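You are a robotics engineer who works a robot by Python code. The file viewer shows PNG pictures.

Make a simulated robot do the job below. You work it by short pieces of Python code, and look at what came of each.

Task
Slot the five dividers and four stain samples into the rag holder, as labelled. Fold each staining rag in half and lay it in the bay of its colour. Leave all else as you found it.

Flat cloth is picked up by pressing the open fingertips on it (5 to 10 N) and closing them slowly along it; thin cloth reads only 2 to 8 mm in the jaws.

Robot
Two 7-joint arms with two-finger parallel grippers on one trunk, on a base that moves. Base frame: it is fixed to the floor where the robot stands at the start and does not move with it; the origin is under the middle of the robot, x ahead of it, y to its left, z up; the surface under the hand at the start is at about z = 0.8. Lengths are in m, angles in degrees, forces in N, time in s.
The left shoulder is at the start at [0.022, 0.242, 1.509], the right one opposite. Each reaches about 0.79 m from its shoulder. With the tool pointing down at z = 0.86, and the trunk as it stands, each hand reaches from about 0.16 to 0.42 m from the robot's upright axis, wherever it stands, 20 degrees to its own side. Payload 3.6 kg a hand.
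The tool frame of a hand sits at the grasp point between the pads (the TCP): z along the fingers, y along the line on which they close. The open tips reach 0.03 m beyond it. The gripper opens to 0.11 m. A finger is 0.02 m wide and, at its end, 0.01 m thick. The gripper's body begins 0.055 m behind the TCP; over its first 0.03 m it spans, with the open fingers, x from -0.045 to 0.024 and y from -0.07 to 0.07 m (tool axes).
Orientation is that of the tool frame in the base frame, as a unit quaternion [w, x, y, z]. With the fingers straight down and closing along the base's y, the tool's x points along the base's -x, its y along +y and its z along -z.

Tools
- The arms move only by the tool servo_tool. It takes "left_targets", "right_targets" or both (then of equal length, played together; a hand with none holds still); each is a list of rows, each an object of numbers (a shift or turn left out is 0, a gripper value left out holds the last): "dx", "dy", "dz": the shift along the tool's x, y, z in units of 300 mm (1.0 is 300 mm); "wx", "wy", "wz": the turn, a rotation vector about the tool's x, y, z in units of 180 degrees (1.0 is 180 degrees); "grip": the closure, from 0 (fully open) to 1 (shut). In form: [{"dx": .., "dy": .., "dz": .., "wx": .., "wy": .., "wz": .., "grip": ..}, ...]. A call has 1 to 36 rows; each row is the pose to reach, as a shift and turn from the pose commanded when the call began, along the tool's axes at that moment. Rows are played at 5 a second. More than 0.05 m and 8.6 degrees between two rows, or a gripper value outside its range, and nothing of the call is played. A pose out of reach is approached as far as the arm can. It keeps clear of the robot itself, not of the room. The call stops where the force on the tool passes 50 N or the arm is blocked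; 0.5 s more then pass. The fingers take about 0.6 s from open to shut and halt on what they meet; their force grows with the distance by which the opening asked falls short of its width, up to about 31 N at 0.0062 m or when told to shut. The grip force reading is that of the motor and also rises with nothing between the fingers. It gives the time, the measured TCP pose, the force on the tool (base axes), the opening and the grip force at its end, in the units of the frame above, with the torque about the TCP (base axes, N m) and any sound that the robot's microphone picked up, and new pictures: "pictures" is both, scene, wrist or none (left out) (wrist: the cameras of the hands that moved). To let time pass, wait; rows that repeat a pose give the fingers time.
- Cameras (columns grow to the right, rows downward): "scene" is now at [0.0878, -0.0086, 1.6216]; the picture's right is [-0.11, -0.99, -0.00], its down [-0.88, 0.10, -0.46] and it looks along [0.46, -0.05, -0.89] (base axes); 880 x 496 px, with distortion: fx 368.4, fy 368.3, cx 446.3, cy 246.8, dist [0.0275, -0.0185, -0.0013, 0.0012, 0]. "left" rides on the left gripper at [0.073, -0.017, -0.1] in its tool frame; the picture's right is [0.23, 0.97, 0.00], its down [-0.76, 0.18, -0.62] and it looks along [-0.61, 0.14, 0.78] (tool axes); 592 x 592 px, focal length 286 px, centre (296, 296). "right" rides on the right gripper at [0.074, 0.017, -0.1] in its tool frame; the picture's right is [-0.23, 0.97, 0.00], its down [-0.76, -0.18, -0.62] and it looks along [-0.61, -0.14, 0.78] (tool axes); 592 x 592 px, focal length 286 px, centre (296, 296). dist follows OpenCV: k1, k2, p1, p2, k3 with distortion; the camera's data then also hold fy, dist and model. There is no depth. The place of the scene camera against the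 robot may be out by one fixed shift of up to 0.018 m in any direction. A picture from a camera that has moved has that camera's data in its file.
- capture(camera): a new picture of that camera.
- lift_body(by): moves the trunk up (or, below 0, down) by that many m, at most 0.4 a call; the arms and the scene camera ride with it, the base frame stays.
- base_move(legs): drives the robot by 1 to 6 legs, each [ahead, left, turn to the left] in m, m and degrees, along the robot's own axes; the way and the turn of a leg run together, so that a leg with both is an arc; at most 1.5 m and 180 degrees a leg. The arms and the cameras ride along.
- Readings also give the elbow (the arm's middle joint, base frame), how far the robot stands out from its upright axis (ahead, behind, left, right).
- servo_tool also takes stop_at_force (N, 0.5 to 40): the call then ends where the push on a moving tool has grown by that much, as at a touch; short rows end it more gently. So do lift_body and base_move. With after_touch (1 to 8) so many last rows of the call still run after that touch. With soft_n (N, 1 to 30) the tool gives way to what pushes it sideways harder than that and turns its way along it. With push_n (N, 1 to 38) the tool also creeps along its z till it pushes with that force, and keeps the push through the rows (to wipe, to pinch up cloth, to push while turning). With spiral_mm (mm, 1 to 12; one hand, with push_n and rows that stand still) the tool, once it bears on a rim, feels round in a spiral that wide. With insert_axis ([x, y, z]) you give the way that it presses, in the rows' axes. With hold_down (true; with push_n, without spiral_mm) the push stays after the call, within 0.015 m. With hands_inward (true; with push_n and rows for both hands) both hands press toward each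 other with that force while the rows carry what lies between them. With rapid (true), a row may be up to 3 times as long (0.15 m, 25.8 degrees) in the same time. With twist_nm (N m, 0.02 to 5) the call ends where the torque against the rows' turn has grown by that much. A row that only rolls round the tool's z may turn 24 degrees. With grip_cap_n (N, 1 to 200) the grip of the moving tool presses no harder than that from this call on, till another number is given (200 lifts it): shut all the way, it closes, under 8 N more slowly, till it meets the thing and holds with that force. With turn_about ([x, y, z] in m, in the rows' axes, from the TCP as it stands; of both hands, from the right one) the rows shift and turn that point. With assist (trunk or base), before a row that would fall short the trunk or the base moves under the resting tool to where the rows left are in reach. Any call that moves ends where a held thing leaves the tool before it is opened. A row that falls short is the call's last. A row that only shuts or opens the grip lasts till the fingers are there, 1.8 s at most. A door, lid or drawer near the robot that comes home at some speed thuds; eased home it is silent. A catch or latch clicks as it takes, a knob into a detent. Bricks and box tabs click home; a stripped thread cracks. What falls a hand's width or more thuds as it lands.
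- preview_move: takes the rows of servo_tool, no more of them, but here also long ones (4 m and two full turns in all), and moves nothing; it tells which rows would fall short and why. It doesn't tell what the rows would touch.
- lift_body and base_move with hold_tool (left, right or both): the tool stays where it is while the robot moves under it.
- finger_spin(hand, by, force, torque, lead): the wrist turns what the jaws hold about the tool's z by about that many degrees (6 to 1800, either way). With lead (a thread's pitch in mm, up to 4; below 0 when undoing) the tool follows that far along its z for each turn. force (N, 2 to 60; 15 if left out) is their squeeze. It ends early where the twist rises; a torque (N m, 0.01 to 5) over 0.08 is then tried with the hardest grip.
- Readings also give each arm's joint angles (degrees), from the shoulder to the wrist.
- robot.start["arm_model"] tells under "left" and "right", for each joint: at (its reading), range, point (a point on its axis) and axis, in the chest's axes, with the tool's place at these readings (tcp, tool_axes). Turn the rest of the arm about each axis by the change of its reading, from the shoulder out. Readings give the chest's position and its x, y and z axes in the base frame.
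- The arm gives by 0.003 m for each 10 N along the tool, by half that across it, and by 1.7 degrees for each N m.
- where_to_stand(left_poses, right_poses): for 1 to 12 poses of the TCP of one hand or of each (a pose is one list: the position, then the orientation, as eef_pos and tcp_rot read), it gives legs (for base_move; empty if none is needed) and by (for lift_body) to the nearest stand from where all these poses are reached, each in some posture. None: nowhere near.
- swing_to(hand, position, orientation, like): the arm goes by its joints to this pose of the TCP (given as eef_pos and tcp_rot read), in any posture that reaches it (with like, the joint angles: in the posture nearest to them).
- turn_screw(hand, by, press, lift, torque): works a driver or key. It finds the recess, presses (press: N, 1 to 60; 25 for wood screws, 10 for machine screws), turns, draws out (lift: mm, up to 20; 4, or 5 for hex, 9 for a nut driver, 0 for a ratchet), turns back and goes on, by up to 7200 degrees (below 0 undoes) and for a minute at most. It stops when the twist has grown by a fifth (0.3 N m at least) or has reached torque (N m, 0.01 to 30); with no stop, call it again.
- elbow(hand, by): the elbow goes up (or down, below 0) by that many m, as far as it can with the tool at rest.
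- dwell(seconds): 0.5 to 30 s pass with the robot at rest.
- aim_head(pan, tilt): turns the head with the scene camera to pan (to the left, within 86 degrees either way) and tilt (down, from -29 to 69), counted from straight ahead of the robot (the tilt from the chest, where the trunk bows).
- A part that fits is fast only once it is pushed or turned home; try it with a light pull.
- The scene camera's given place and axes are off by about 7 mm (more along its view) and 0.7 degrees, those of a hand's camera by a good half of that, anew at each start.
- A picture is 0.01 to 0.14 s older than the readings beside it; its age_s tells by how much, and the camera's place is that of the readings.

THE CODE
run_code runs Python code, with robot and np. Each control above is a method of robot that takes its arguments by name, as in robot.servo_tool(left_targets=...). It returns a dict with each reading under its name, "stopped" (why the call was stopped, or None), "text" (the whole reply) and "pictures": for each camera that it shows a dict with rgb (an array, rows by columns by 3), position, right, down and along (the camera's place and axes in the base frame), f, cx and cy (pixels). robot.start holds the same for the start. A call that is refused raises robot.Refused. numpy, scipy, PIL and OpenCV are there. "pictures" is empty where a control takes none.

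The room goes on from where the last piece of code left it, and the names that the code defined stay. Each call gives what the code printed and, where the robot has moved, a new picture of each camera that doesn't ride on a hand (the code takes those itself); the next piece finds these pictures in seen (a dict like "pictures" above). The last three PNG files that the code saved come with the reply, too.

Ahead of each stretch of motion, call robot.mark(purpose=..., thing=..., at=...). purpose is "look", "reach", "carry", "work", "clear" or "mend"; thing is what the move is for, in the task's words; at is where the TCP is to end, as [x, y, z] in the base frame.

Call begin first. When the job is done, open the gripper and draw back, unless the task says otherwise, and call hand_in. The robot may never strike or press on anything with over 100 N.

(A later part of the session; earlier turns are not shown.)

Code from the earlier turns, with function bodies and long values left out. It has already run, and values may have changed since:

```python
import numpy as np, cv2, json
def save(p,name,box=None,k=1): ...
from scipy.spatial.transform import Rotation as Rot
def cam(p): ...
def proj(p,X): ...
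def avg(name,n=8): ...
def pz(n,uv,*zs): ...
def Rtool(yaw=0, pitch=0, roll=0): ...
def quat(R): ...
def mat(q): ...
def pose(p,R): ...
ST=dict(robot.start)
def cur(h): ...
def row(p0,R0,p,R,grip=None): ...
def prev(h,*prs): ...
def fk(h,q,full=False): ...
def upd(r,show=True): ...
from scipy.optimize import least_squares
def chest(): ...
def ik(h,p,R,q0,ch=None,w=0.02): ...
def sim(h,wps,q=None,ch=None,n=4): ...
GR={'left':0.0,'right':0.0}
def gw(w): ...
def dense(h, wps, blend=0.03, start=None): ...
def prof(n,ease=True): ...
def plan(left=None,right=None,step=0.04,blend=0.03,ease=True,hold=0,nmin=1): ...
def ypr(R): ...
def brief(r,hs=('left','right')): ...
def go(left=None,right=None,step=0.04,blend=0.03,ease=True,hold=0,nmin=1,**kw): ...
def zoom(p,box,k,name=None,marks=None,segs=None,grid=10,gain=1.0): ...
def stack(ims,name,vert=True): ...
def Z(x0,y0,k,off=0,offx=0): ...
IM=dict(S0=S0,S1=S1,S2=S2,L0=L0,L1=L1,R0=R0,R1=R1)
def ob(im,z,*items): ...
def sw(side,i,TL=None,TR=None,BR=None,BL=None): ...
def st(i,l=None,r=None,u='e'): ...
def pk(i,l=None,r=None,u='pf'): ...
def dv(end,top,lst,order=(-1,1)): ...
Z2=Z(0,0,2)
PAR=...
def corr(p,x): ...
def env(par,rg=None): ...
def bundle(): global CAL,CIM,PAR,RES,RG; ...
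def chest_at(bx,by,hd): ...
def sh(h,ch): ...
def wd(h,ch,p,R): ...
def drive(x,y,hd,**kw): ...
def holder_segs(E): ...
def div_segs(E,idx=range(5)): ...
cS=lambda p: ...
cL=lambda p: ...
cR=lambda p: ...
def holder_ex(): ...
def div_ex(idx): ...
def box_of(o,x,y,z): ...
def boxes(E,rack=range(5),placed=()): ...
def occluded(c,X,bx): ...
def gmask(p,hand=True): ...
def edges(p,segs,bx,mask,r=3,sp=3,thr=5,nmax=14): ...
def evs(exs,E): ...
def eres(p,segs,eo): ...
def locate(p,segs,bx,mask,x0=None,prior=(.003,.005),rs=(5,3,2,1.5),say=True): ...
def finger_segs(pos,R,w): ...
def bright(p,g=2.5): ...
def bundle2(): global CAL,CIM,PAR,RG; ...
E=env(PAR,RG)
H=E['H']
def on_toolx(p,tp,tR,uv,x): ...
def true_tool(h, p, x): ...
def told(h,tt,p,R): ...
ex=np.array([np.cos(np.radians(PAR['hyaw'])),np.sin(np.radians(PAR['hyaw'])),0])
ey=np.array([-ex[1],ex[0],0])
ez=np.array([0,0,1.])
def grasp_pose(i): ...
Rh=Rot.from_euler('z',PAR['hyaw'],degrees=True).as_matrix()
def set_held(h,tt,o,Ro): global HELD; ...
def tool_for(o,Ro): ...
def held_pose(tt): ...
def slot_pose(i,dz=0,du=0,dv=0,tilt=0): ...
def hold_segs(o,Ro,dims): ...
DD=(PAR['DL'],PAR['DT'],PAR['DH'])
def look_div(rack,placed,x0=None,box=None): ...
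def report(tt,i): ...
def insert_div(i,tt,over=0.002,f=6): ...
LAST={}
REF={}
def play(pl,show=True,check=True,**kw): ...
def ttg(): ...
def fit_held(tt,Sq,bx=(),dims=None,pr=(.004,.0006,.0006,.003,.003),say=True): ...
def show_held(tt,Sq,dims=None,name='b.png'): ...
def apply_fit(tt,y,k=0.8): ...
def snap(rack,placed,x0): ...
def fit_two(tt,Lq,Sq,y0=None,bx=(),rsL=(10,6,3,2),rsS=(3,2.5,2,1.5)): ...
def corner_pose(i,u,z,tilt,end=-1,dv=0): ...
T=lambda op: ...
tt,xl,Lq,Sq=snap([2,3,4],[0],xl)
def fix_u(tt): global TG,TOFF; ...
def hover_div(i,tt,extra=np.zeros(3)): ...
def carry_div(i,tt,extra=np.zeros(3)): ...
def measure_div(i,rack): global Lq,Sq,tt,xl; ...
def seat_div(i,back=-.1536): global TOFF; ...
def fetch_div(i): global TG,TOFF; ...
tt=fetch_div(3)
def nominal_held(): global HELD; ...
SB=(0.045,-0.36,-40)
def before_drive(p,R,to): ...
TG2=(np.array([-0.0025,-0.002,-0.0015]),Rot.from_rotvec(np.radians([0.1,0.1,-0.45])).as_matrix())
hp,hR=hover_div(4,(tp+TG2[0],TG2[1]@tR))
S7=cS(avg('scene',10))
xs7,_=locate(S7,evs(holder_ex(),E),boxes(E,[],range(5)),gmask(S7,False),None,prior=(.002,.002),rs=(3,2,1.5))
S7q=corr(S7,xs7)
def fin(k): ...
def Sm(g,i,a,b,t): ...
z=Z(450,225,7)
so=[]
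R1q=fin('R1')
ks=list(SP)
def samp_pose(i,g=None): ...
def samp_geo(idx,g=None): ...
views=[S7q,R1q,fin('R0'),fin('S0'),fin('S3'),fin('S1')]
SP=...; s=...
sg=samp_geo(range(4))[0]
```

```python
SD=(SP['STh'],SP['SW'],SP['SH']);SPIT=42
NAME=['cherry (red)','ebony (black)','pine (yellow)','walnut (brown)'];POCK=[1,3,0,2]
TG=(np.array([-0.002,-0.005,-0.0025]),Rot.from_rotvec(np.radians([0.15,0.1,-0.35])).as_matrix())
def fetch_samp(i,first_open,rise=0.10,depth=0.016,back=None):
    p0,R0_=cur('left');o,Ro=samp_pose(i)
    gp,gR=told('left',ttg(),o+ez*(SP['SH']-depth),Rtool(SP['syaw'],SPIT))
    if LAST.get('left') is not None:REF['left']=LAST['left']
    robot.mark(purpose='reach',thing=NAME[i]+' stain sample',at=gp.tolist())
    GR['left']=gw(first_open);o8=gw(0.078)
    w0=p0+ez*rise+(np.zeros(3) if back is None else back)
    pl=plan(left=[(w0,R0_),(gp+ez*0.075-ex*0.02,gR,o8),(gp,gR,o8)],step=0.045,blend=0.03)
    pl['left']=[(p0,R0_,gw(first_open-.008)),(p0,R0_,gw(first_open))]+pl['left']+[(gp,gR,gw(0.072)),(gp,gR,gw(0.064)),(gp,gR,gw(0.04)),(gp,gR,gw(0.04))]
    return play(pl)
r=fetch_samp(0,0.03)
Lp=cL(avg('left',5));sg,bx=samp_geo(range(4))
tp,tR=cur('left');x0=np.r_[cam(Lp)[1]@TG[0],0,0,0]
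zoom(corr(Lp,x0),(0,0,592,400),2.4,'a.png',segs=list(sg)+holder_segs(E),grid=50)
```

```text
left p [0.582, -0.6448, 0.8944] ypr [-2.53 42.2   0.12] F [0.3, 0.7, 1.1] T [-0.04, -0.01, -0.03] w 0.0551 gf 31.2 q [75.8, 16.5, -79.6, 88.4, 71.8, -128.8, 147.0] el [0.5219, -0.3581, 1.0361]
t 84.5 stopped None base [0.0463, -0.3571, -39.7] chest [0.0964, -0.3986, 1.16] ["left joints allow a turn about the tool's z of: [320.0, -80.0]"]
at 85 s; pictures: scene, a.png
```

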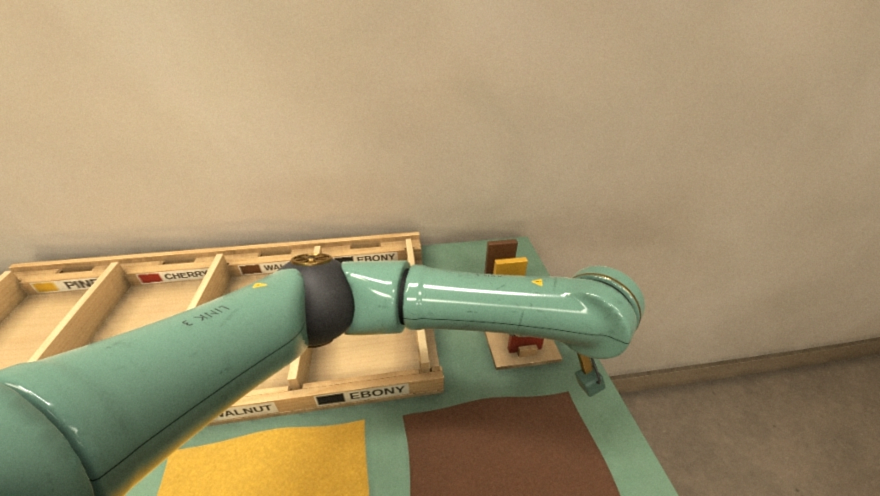

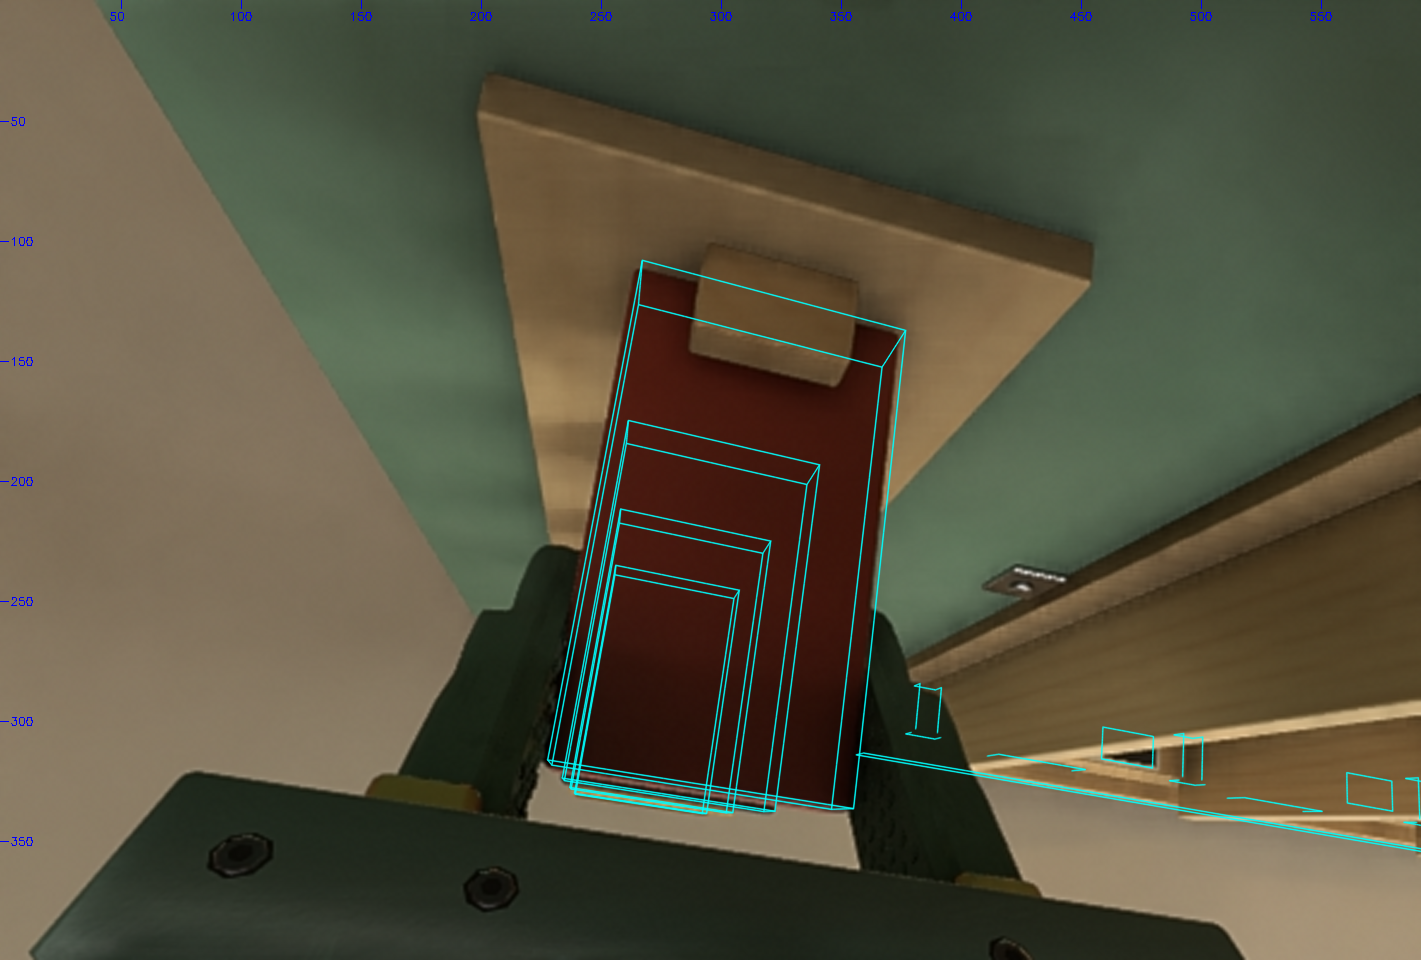

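```python
UP=(PAR['pf']+PAR['pb'])/2
def pock_pose(j,dz=0,du=0,dv=0,tilt=0): return H(UP+du,(1.5-j)*PAR['P']+dv,PAR['zf']+dz),Rh@Rot.from_euler('y',tilt,degrees=True).as_matrix()
def nominal_samp(depth=0.016):
    global HELD
    HELD=(np.array([0,0,SP['SH']-depth-0.001]),Rtool(0,SPIT,0))
TP=(np.array([-0.002,-0.002,-0.002]),Rot.from_rotvec(np.radians([0.1,0.1,-0.3])).as_matrix())
def hover_samp(j):
    tp,tR=cur('left');return told('left',(tp+TP[0],TP[1]@tR),*tool_for(*pock_pose(j,0.050,-0.004)))
def carry_samp(i):
    p0,R0_=cur('left');hp,hR=hover_samp(POCK[i])
    robot.mark(purpose='carry',thing=NAME[i]+' stain sample to its pocket',at=(hp-ez*0.05+ex*.004).tolist())
    return go(left=[(p0+ez*0.08,R0_),(p0+ez*0.088+ey*0.11,R0_),(hp+ez*0.036-ex*.012,hR),(hp,hR)],step=0.045,blend=0.025)
DONE=[]
def measure_samp(j,x0=None):
    global tt,xl,Lq
    Lp=cL(avg('left',6));tp,tR=cur('left');t0=(tp+TP[0],TP[1]@tR)
    # the sample against the camera (hence against the tool)
    o,Ro=held_pose((tp,tR));y=np.zeros(6);pr=np.array([.003,.001,.003,.005,.02,.01]);piv=HELD[0].copy()
    def mk(y):
        dR=Rot.from_rotvec(y[3:]).as_matrix();return o+Ro@(y[:3]+piv-dR@piv),Ro@dR
    m=gmask(Lp)
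    for r_ in(7,4,2,1.5):
        sg,hb=hold_segs(*mk(y),SD);eo=edges(Lp,sg,[hb],m,r_,thr=6,nmax=20)
        y=least_squares(lambda y:np.r_[eres(Lp,hold_segs(*mk(y),SD)[0],eo)/.5,y/pr],y,loss='cauchy',f_scale=1+r_/2,x_scale=pr).x
    print('in hand: n',len(eo),(y[:3]*1000).round(1),np.degrees(y[3:]).round(2),'mad',np.median(abs(eres(Lp,hold_segs(*mk(y),SD)[0],eo))).round(2))
    set_held('left',(tp,tR),*mk(y))
    o,Ro=held_pose(t0);hb=hold_segs(o-ez*.002,Ro,(SD[0]+.004,SD[1]+.004,SD[2]+.004))[1]
    ex_=holder_ex()+[(f'H(pb,{1.5-k}*P{s}.04,zr)',f'H(pb,{1.5-k}*P{s}.08,zr)') for k in range(4) for s in '+-']+[(f'H(a,{1.5-k}*P+.08,zf)',f'H(a,{1.5-k}*P-.08,zf)') for k in range(4)]
    bx=boxes(E,[],range(5))+[hb]+[hold_segs(*pock_pose(k),SD)[1] for k in DONE]
    M=cam(Lp)[1];x0=np.r_[M@TP[0],-M@Rot.from_matrix(TP[1]).as_rotvec()] if x0 is None else x0
    xl,eo=locate(Lp,evs(ex_,E),bx,m,x0,rs=(6,4,2.5,1.5));tt=true_tool('left',Lp,xl);Lq=corr(Lp,xl)
    o,Ro=held_pose(tt);print('bottom - seat (u,v,z) mm',(Rh.T@(o-pock_pose(j)[0])*1000).round(1),'rot',np.degrees(Rot.from_matrix(Rh.T@Ro).as_rotvec()).round(2))
    sg=holder_segs(E)+[(a,b,(255,0,255)) for a,b in hold_segs(o,Ro,SD)[0]]
    zoom(Lq,(0,0,592,380),2.4,'a.png',segs=sg,marks=eo[:,2:4],grid=50)
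    u,v=proj(Lq,pock_pose(j,0.04)[0]);zoom(Lq,(u-110,v-60,u+110,v+70),6,'b.png',grid=20)
nominal_samp()
carry_samp(0)
measure_samp(1)
```

```text
left p [0.8907, -0.033, 0.9388] ypr [-2.19 41.99 -0.27] F [0.0, 0.6, -0.4] T [-0.08, 0.0, -0.06] w 0.0551 gf 31.4 q [67.7, 90.8, -74.7, 63.8, 97.0, -39.3, 26.7] el [0.4841, -0.0, 1.151]
t 89.0 stopped None base [0.0463, -0.3571, -39.7] chest [0.0965, -0.3982, 1.1603] ["left joints allow a turn about the tool's z of: [200.0, -140.0]"]
in hand: n 104 [ 1.6 -0.3 -0.2] [-0.26  0.99  0.64] mad 0.39
n 163 mad 0.31 shift(base) [ 1.2  1.6 -3.8] rot(base) [-0.66  0.7  -1.3 ]
bottom - seat (u,v,z) mm [-3.6 -0.1 43.4] rot [-1.21  1.68 -0.15]
at 89 s; pictures: scene, a.png, b.png
```

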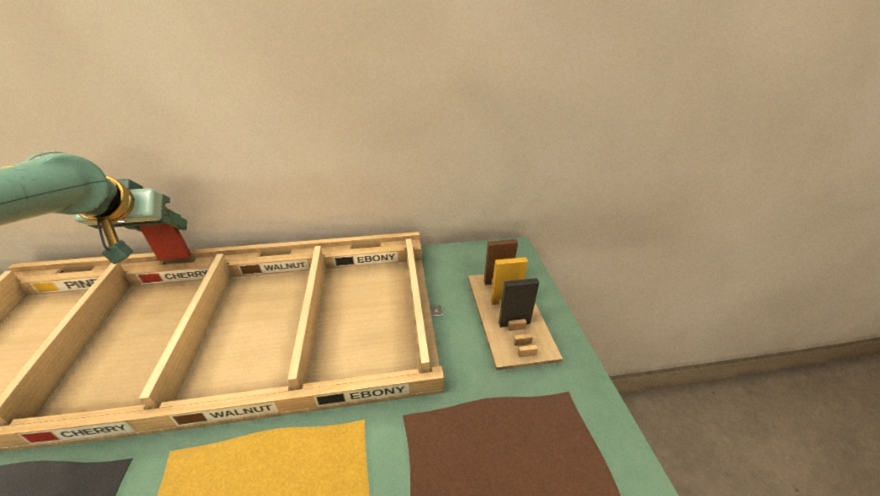

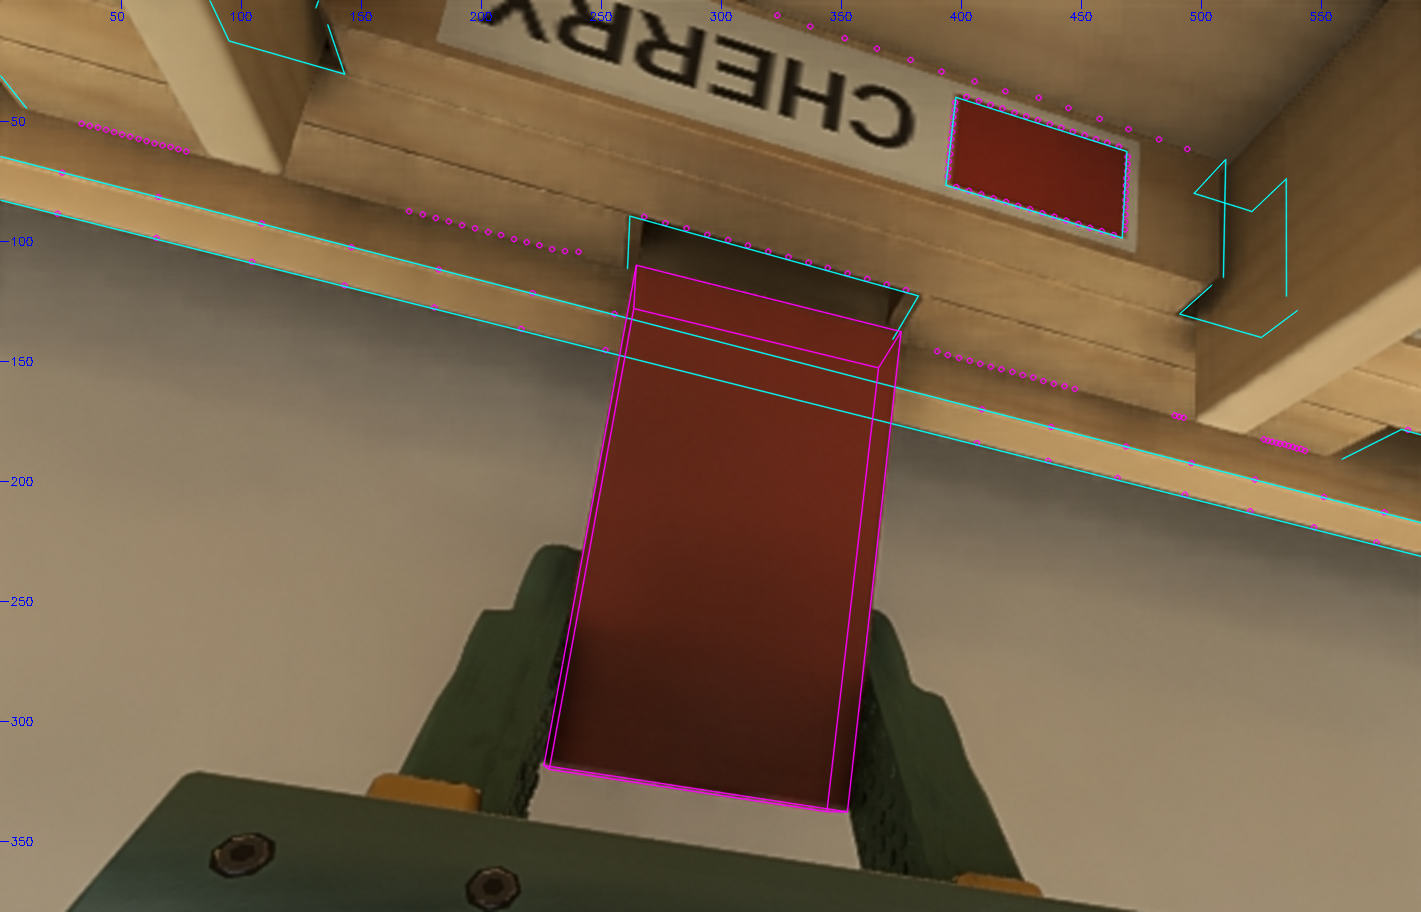

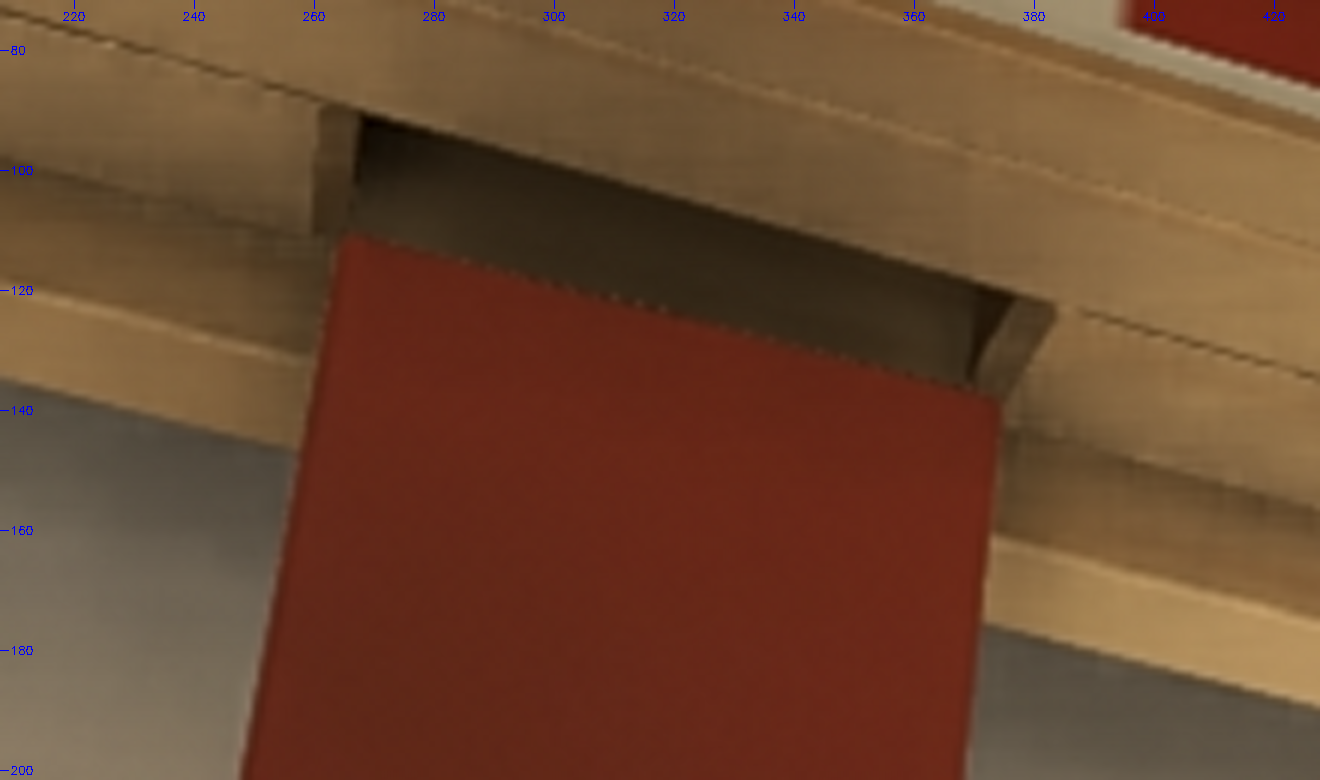

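```python
def pocket_ex():
    o=holder_ex()
    o+=[(f'H(pb,{1.5-k}*P{s}.04,zr)',f'H(pb,{1.5-k}*P{s}.08,zr)') for k in range(4) for s in '+-']+[(f'H(a,{1.5-k}*P+.08,zf)',f'H(a,{1.5-k}*P-.08,zf)') for k in range(4)]
    o+=[(f'H(pf,{1.5-k}*P{s}pw/2,zr)',f'H(pb,{1.5-k}*P{s}pw/2,zr)') for k in range(4) for s in '+-']
    o+=[(f'H(0,{2-k}*P{s}DT/2,zf+DH)',f'H(.151,{2-k}*P{s}DT/2,zf+DH)') for k in range(5) for s in '+-']
    return o
def tight_boxes():
    return boxes(E,[],[])+[hold_segs(*slot_pose(k),DD)[1] for k in range(5)]
def relocate(Lp,x0,hb,free=('pf','pb','zr','zw','wb','pw','a','zf','t0b','t1b'),rs=(5,3,2,1.5),rot=.003):
    exs=[(compile(a,'a','eval'),compile(b,'b','eval')) for a,b in pocket_ex()];m=gmask(Lp)
    bx=tight_boxes()+[hb]+[hold_segs(*pock_pose(k),SD)[1] for k in DONE]
    pr=np.r_[[.004]*3,[rot]*3,[.0006]*len(free)];y=np.r_[x0,np.zeros(len(free))];y0=y.copy()
    def sg(y):
        g=dict(PAR)
        for k,d in zip(free,y[6:]):g[k]+=d
        return evs(exs,env(g))
    for r_ in rs:
        eo=edges(corr(Lp,y[:6]),sg(y),bx,m,r_,thr=4,nmax=8)
        y=least_squares(lambda y:np.r_[eres(corr(Lp,y[:6]),sg(y),eo)/1.0,(y-y0)/pr],y,loss='soft_l1',x_scale=pr).x
    M=cam(Lp)[1];print('n',len(eo),'mad',np.median(abs(eres(corr(Lp,y[:6]),sg(y),eo))).round(2),'shift',(M.T@y[:3]*1000).round(1),'rot',np.degrees(-M.T@y[3:6]).round(2),{k:round(d*1000,1) for k,d in zip(free,y[6:])})
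    return y[:6],eo,sg(y)
Lp=cL(avg('left',6));M=cam(Lp)[1];x0=np.r_[M@TP[0],-M@Rot.from_matrix(TP[1]).as_rotvec()]
o,Ro=held_pose(tt);hb=hold_segs(o-ez*.001,Ro,(SD[0]+.003,SD[1]+.003,SD[2]+.004))[1]
xl,eo,sg=relocate(Lp,x0,hb,rs=(7,5,3,2,1.5));tt=true_tool('left',Lp,xl);Lq=corr(Lp,xl)
o,Ro=held_pose(tt);print('bottom - seat (u,v,z) mm',(Rh.T@(o-pock_pose(1)[0])*1000).round(1),'rot',np.degrees(Rot.from_matrix(Rh.T@Ro).as_rotvec()).round(2))
zoom(Lq,(0,0,592,240),2.7,'a.png',segs=list(sg),marks=eo[:,2:4],grid=50)
Sp=cS(avg('scene',8));Sq=corr(Sp,xs7);u,v=proj(Sq,o);stack([zoom(Sq,(u-50,v-50,u+50,v+30),7,segs=s_) for s_ in(None,holder_segs(E)+[(a,b,(255,0,255)) for a,b in hold_segs(o,Ro,SD)[0]])],'b.png',False)
```

```text
n 158 mad 0.15 shift [-0.1 -2.6 -4.8] rot [ 0.09  0.08 -0.34] {'pf': -0.6, 'pb': 0.4, 'zr': 0.3, 'zw': 0.0, 'wb': 0.0, 'pw': 2.0, 'a': 0.2, 'zf': 0.5, 't0b': -0.5, 't1b': -0.2}
bottom - seat (u,v,z) mm [-3.8 -0.8 43.9] rot [-0.44  1.09  0.81]
at 89 s; pictures: a.png, b.png
```

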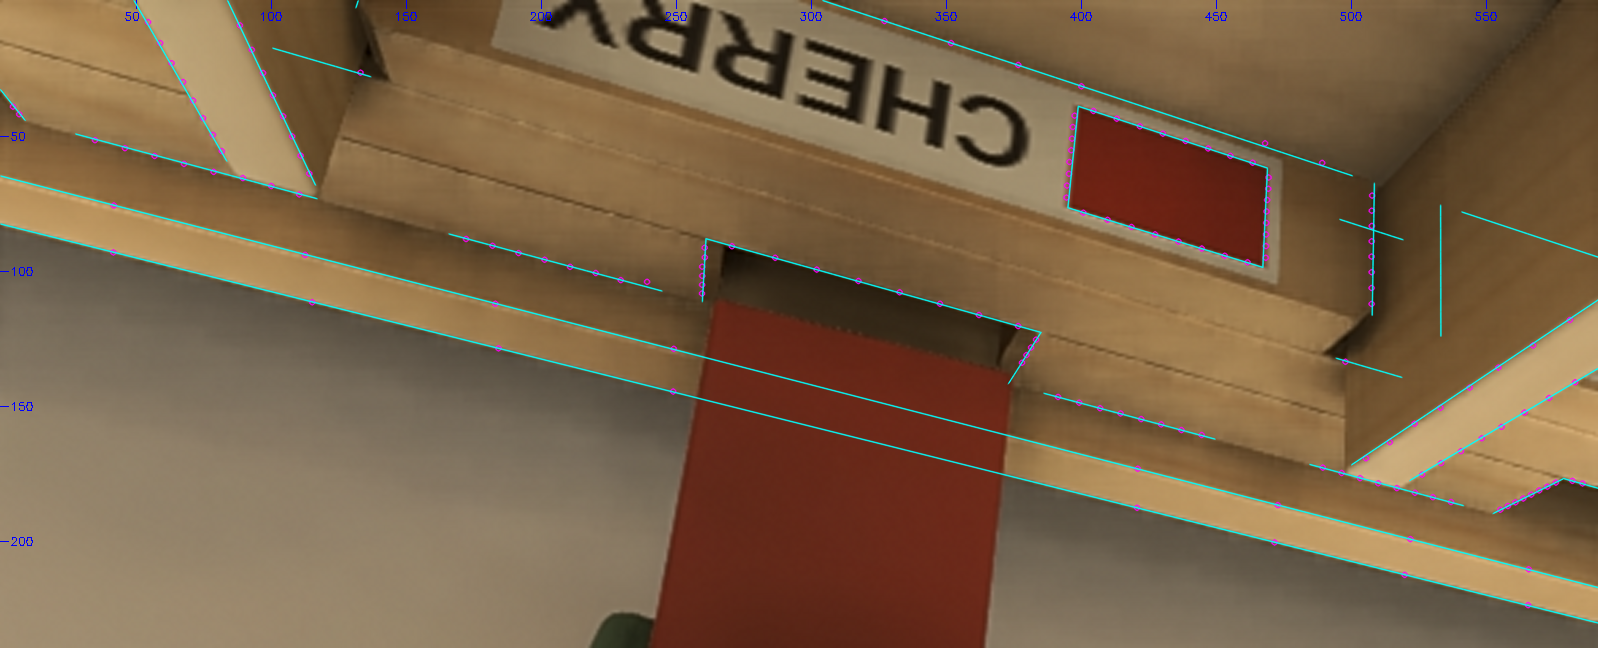

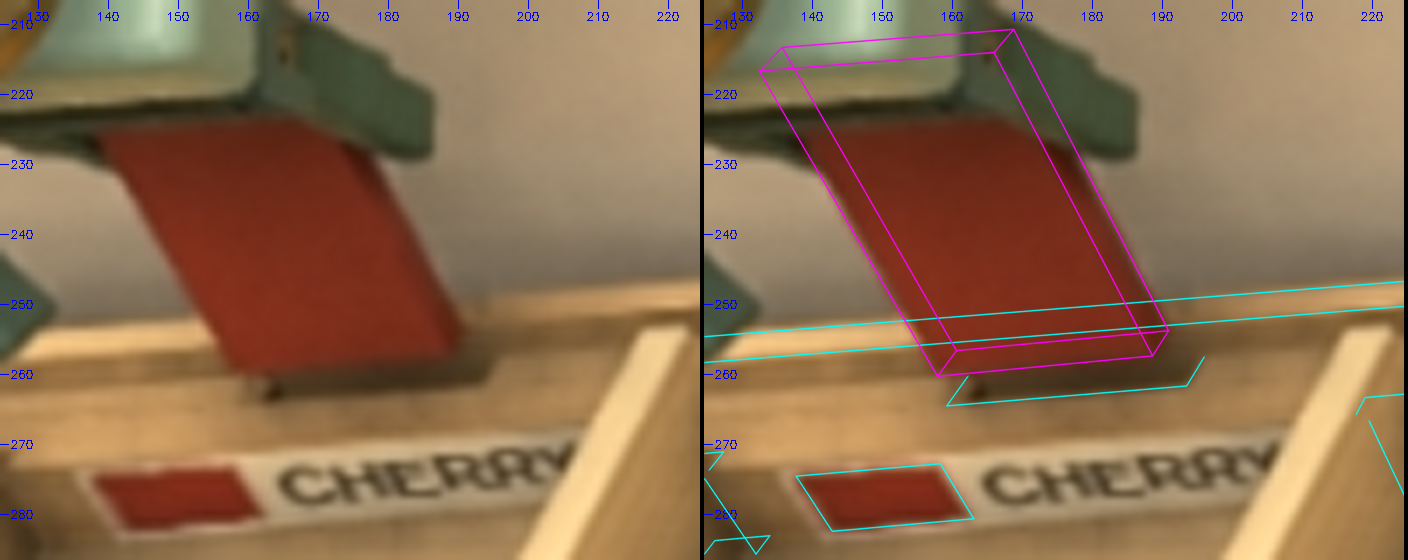

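```python
PAR['pf']-=.0005;PAR['pb']+=.0004;PAR['pw']=.0642;E=env(PAR,RG);H=E['H'];D=E['D'];UP=(PAR['pf']+PAR['pb'])/2
def seat_samp(i):
    j=POCK[i];T=lambda op:told('left',tt,*tool_for(*op));off=tt[0]-cur('left')[0];dR=tt[1]@cur('left')[1].T
    wp=[T(pock_pose(j,z_,du)) for z_,du in((.041,-.0025),(.037,-.0008),(.035,.001),(.031,.001),(.026,.0008),(.021,.0005),(.016,.0003),(.011,.0003),(.006,.0003),(.002,.0003),(-.0025,.0003))]
    robot.mark(purpose='carry',thing=NAME[i]+' stain sample into its pocket',at=wp[-1][0].tolist())
    r=play({'left':[(p,R,gw(0.04)) for p,R in wp]},stop_at_force=7)
    tp,tR=cur('left');o,Ro=held_pose((tp+off,dR@tR));print('bottom - seat',(Rh.T@(o-pock_pose(j)[0])*1000).round(1))
    Lp=cL(avg('left',3));zoom(corr(Lp,xl),(0,0,592,380),2,'a.png',segs=[(a,b,(255,0,255)) for a,b in hold_segs(*pock_pose(j),SD)[0]],grid=50)
    return r
r=seat_samp(0)
```

```text
left p [0.8924, -0.034, 0.8974] ypr [-3.11 43.21  0.24] F [0.0, 0.4, 4.1] T [0.0, 0.02, -0.02] w 0.0551 gf 31.0 q [63.1, 87.7, -77.6, 60.3, 98.0, -29.7, 22.4] el [0.4918, -0.0088, 1.1369]
t 92.0 stopped stopped in row 11 (left hand): the force on the tool changed by as much as was asked; the commanded pose now lies on the row's line, as far along as the tool got base [0.0463, -0.3571, -39.7] chest [0.096, -0.3985, 1.1603] ["left joints allow a turn about the tool's z of: [190.0, -150.0]", "stopped in row 11 (left hand): the force on the tool changed by as much as was asked; the commanded pose now lies on the row's line, as far along as the tool got"]
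bottom - seat [-0.3 -1.   2.5]
at 92 s; pictures: scene, a.png
```

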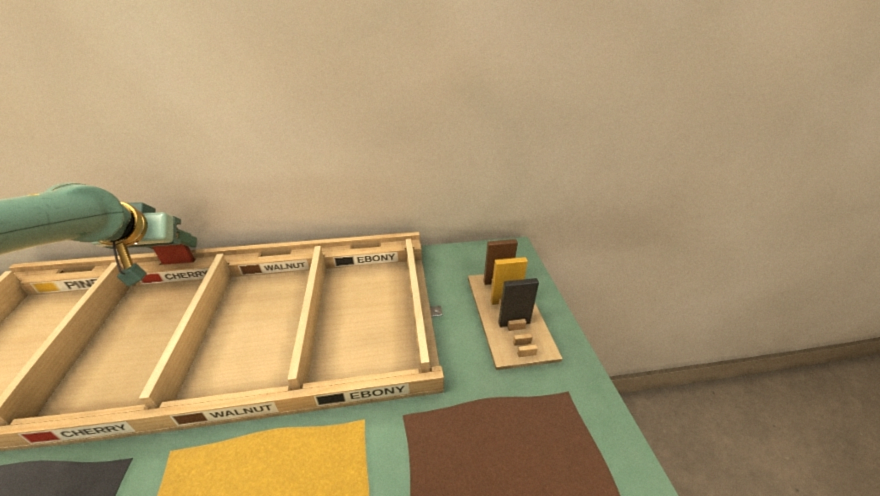

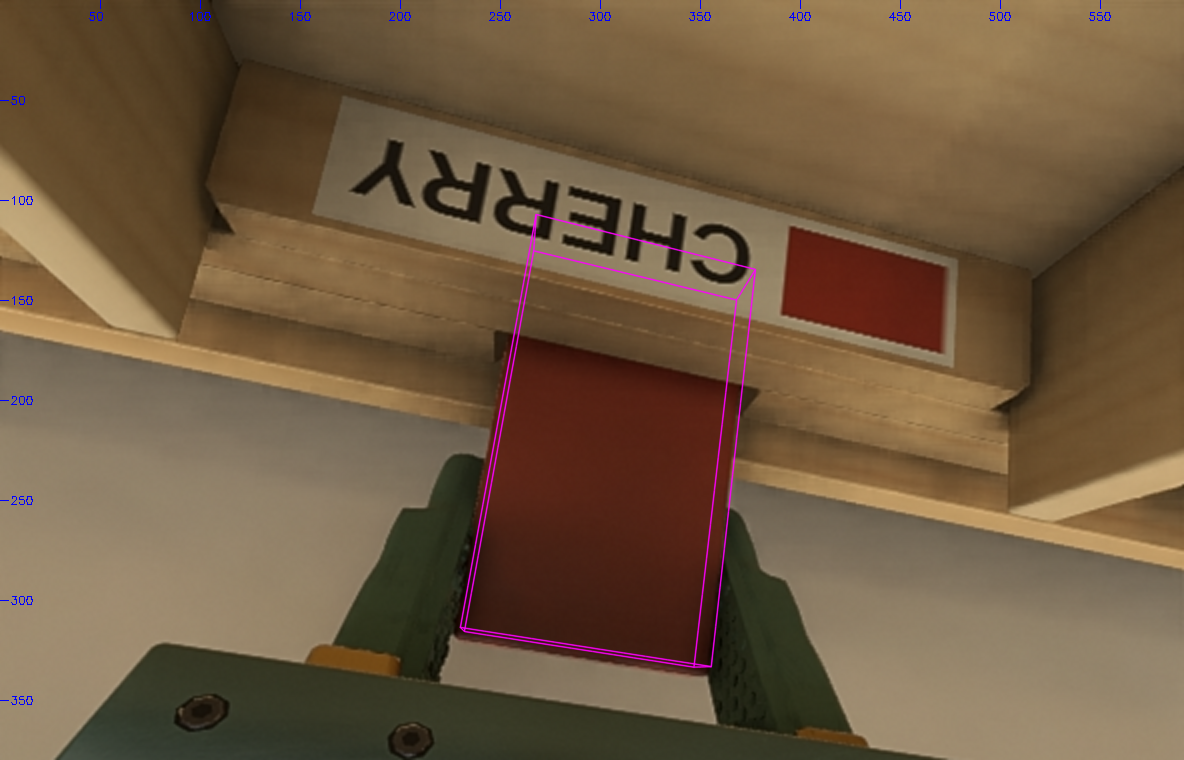

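```python
DONE.append(1)
def measure_samp(j):
    global tt,xl,Lq
    Lp=cL(avg('left',6));tp,tR=cur('left');t0=(tp+TP[0],TP[1]@tR)
    o,Ro=held_pose((tp,tR));y=np.zeros(6);pr=np.array([.003,.001,.003,.005,.02,.01]);piv=HELD[0].copy()
    def mk(y):
        dR=Rot.from_rotvec(y[3:]).as_matrix();return o+Ro@(y[:3]+piv-dR@piv),Ro@dR
    m=gmask(Lp)
    for r_ in(7,4,2,1.5):
        sg,hb=hold_segs(*mk(y),SD);eo=edges(Lp,sg,[hb],m,r_,thr=6,nmax=20)
        y=least_squares(lambda y:np.r_[eres(Lp,hold_segs(*mk(y),SD)[0],eo)/.5,y/pr],y,loss='cauchy',f_scale=1+r_/2,x_scale=pr).x
    print('in hand: n',len(eo),(y[:3]*1000).round(1),np.degrees(y[3:]).round(2),'mad',np.median(abs(eres(Lp,hold_segs(*mk(y),SD)[0],eo))).round(2))
    set_held('left',(tp,tR),*mk(y))
    o,Ro=held_pose(t0);hb=hold_segs(o-ez*.001,Ro,(SD[0]+.003,SD[1]+.003,SD[2]+.004))[1]
    M=cam(Lp)[1];x0=np.r_[M@TP[0],-M@Rot.from_matrix(TP[1]).as_rotvec()]
    xl,eo,sg=relocate(Lp,x0,hb,rs=(8,5,3,2,1.5));tt=true_tool('left',Lp,xl);Lq=corr(Lp,xl)
    o,Ro=held_pose(tt);print('bottom - seat (u,v,z) mm',(Rh.T@(o-pock_pose(j)[0])*1000).round(1),'rot',np.degrees(Rot.from_matrix(Rh.T@Ro).as_rotvec()).round(2))
    zoom(Lq,(0,0,592,360),2.6,'a.png',segs=list(sg)+[(a,b,(255,0,255)) for a,b in hold_segs(o,Ro,SD)[0]],marks=eo[:,2:4],grid=50)
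TP=(np.array([-0.0005,-0.0035,-0.004]),Rot.from_rotvec(np.radians([0.1,0.1,-0.3])).as_matrix())
TG=(np.array([-0.001,-0.0042,-0.0035]),TG[1])
r=fetch_samp(1,0.075,rise=0.07,back=-ex*0.045)
save(avg('left',2),'b.png',(0,0,592,400),1.5)
assert 0.053<ST['left_width']<0.057
nominal_samp();carry_samp(1);measure_samp(3)
```

```text
left p [0.6376, -0.6488, 0.8959] ypr [-2.15 41.84 -0.16] F [0.0, -0.1, 1.8] T [-0.16, 0.01, -0.06] w 0.0551 gf 31.0 q [77.8, 17.8, -78.5, 79.3, 65.6, -116.2, 133.8] el [0.529, -0.3552, 1.047]
t 98.8 stopped None base [0.0463, -0.3571, -39.7] chest [0.0962, -0.3986, 1.1602] ["left joints allow a turn about the tool's z of: [310.0, -90.0]"]
left p [0.8737, -0.3988, 0.9441] ypr [-2.36 42.35 -0.07] F [0.1, 0.4, -0.3] T [-0.05, 0.01, -0.03] w 0.0551 gf 30.6 q [74.6, 53.2, -62.4, 74.1, 61.3, -81.3, 83.7] el [0.5641, -0.1681, 1.081]
t 101.8 stopped None base [0.0463, -0.3571, -39.7] chest [0.0962, -0.3983, 1.1611] ["left joints allow a turn about the tool's z of: [260.0, -90.0]"]
in hand: n 104 [ 0.8 -0.6 -1.2] [-0.18  0.71  0.38] mad 0.26
n 148 mad 0.18 shift [-1.6 -3.4 -2.8] rot [ 0.02  0.3  -0.71] {'pf': -0.2, 'pb': -0.1, 'zr': 0.2, 'zw': 0.0, 'wb': -0.1, 'pw': 0.4, 'a': -0.0, 'zf': 1.0, 't0b': -0.9, 't1b': -0.3}
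bottom - seat (u,v,z) mm [-5.2 -2.3 49.8] rot [-0.24  0.67  0.01]
at 102 s; pictures: scene, b.png, a.png
```

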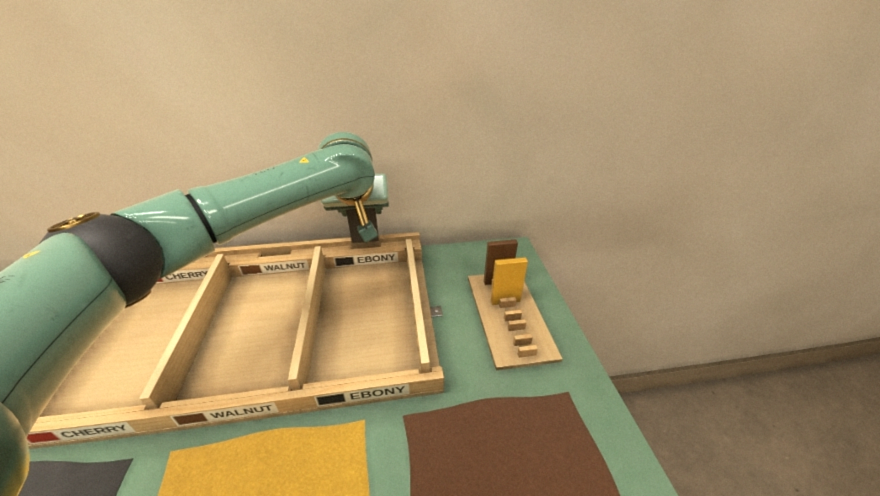

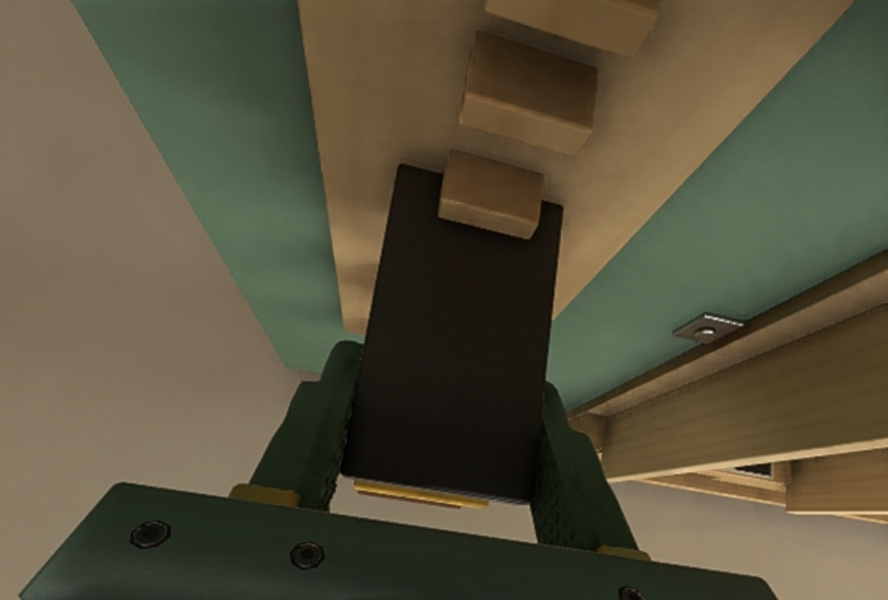

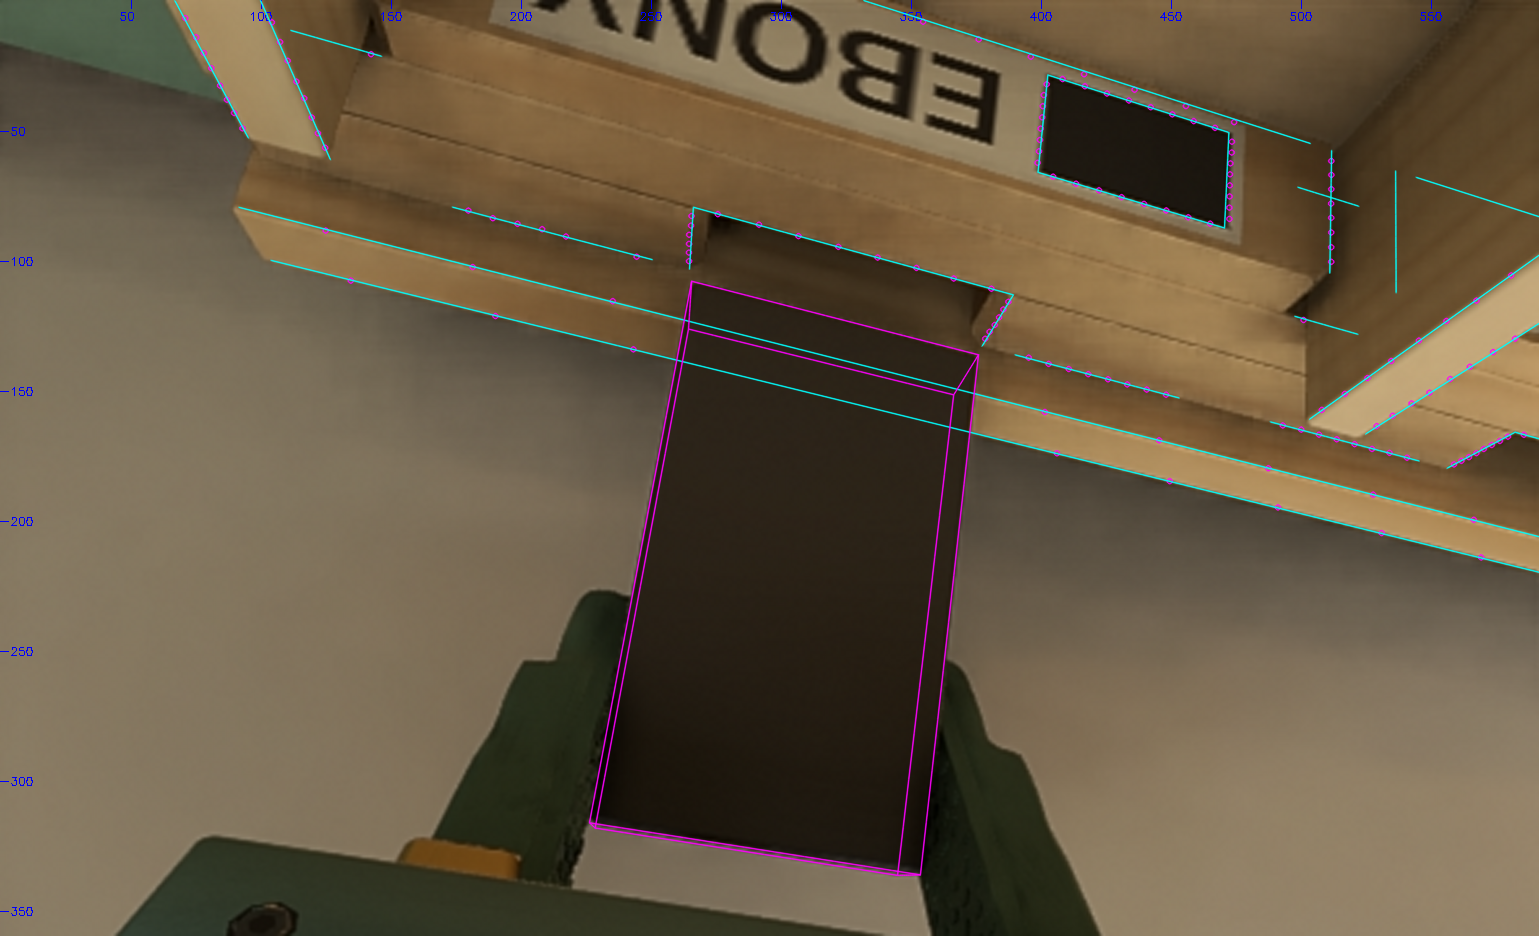

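```python
def seat_samp(i):
    j=POCK[i];T=lambda op:told('left',tt,*tool_for(*op));off=tt[0]-cur('left')[0];dR=tt[1]@cur('left')[1].T
    wp=[T(pock_pose(j,z_,du)) for z_,du in((.046,-.004),(.041,-.0025),(.037,-.0008),(.035,.001),(.031,.001),(.026,.0008),(.021,.0005),(.016,.0003),(.011,.0003),(.006,.0003),(.002,.0003),(-.001,.0003))]
    robot.mark(purpose='carry',thing=NAME[i]+' stain sample into its pocket',at=wp[-1][0].tolist())
    r=play({'left':[(p,R,gw(0.04)) for p,R in wp]},stop_at_force=7)
    tp,tR=cur('left');o,Ro=held_pose((tp+off,dR@tR));print('bottom - seat',(Rh.T@(o-pock_pose(j)[0])*1000).round(1))
    Lp=cL(avg('left',3));zoom(corr(Lp,xl),(0,0,592,380),2,'a.png',segs=[(a,b,(255,0,255)) for a,b in hold_segs(*pock_pose(j),SD)[0]],grid=50)
    return r
r=seat_samp(1)
```

```text
left p [0.878, -0.397, 0.8974] ypr [-2.47 43.07 -0.01] F [0.2, 0.9, 2.1] T [-0.08, 0.03, -0.04] w 0.0551 gf 31.2 q [70.3, 51.4, -63.2, 70.1, 55.1, -73.6, 83.3] el [0.5599, -0.1732, 1.063]
t 105.0 stopped stopped in row 12 (left hand): the force on the tool changed by as much as was asked; the commanded pose now lies on the row's line, as far along as the tool got base [0.0463, -0.3571, -39.7] chest [0.0959, -0.3982, 1.161] ["left joints allow a turn about the tool's z of: [270.0, -230.0]", "stopped in row 12 (left hand): the force on the tool changed by as much as was asked; the commanded pose now lies on the row's line, as far along as the tool got"]
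bottom - seat [ 0.1 -0.2  3.1]
at 105 s; pictures: scene, a.png
```

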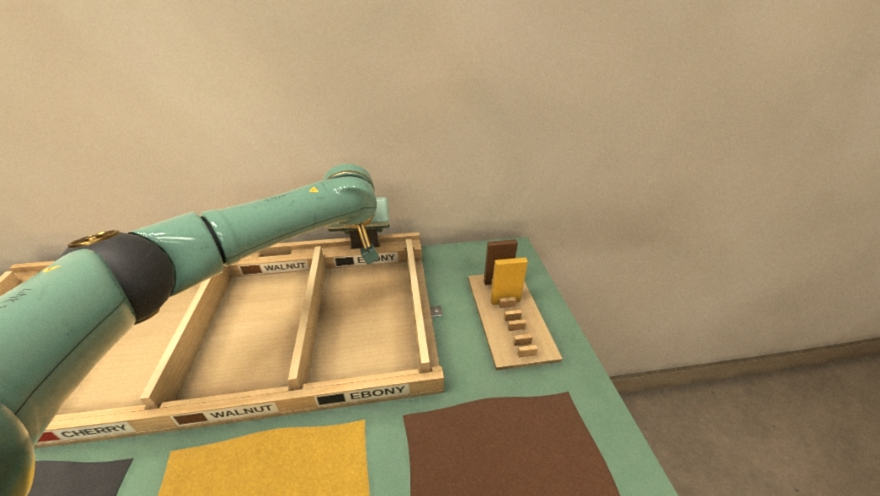

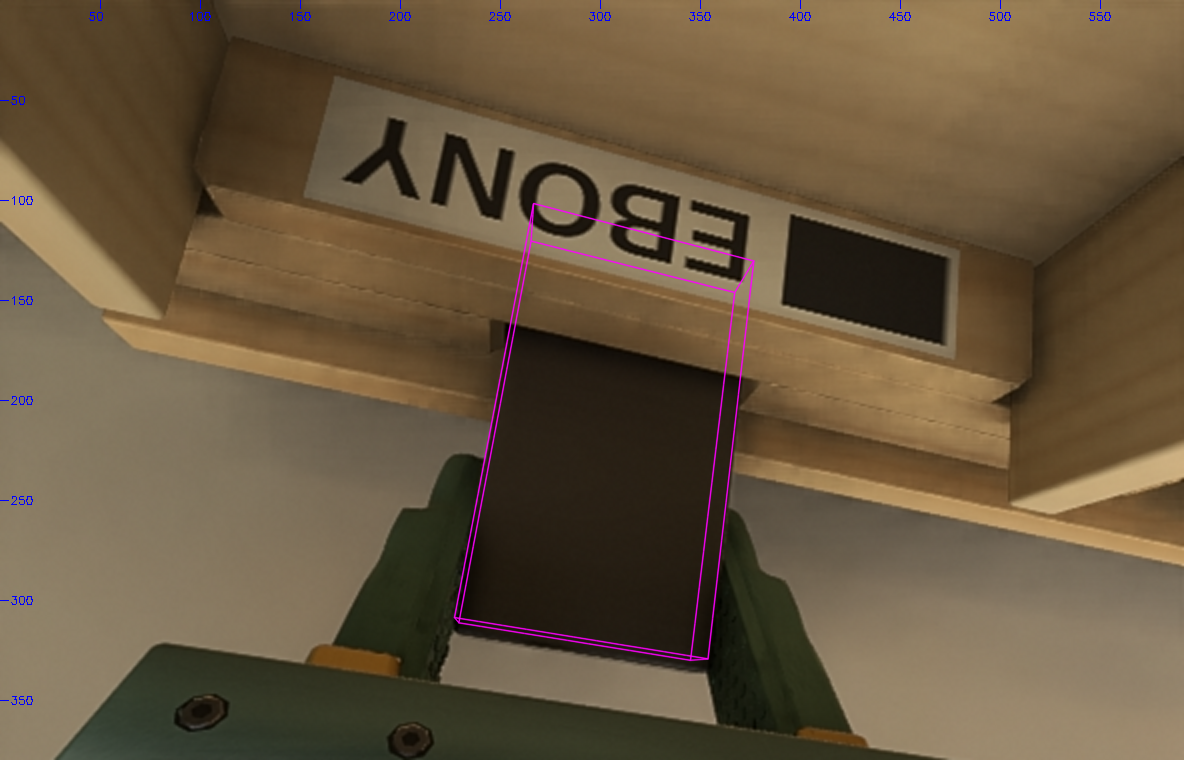

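```python
DONE.append(3)
TP=(np.array([-0.001,-0.004,-0.0035]),Rot.from_rotvec(np.radians([0.05,0.2,-0.5])).as_matrix())
TG=(np.array([-0.001,-0.0042,-0.003]),TG[1])
r=fetch_samp(3,0.075,rise=0.07,back=-ex*0.04,depth=0.012)
save(avg('left',2),'b.png',(0,0,592,400),1.5)
assert 0.053<ST['left_width']<0.057
nominal_samp(0.012);carry_samp(3);measure_samp(2)
```

```text
left p [0.7469, -0.6536, 0.8979] ypr [-2.21 42.09 -0.01] F [0.2, 0.5, -0.3] T [-0.04, -0.01, -0.06] w 0.0551 gf 30.7 q [79.6, 13.5, -71.2, 52.1, 52.7, -92.5, 106.1] el [0.5211, -0.3758, 1.0601]
t 110.2 stopped None base [0.0463, -0.3571, -39.7] chest [0.0961, -0.3984, 1.1614] ["left joints allow a turn about the tool's z of: [280.0, -110.0]"]
left p [0.8837, -0.2153, 0.9469] ypr [-2.32 42.09  0.03] F [0.2, 0.5, -0.4] T [-0.06, 0.01, -0.06] w 0.0551 gf 30.8 q [60.2, 77.4, -54.0, 80.4, 69.3, -63.8, 66.3] el [0.5189, -0.046, 1.1132]
t 113.6 stopped None base [0.0463, -0.3571, -39.7] chest [0.0962, -0.398, 1.1614] ["left joints allow a turn about the tool's z of: [240.0, -100.0]"]
in hand: n 98 [ 0.7 -0.5  1.6] [0.06 0.64 0.16] mad 0.23
n 164 mad 0.12 shift [-1.  -3.1 -4.4] rot [ 0.14  0.17 -0.39] {'pf': -0.3, 'pb': -0.2, 'zr': 0.4, 'zw': 0.0, 'wb': -0.1, 'pw': 0.1, 'a': -0.0, 'zf': 0.1, 't0b': -0.4, 't1b': -0.1}
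bottom - seat (u,v,z) mm [-3.4  0.1 50.1] rot [0.22 0.73 0.15]
at 114 s; pictures: scene, b.png, a.png
```

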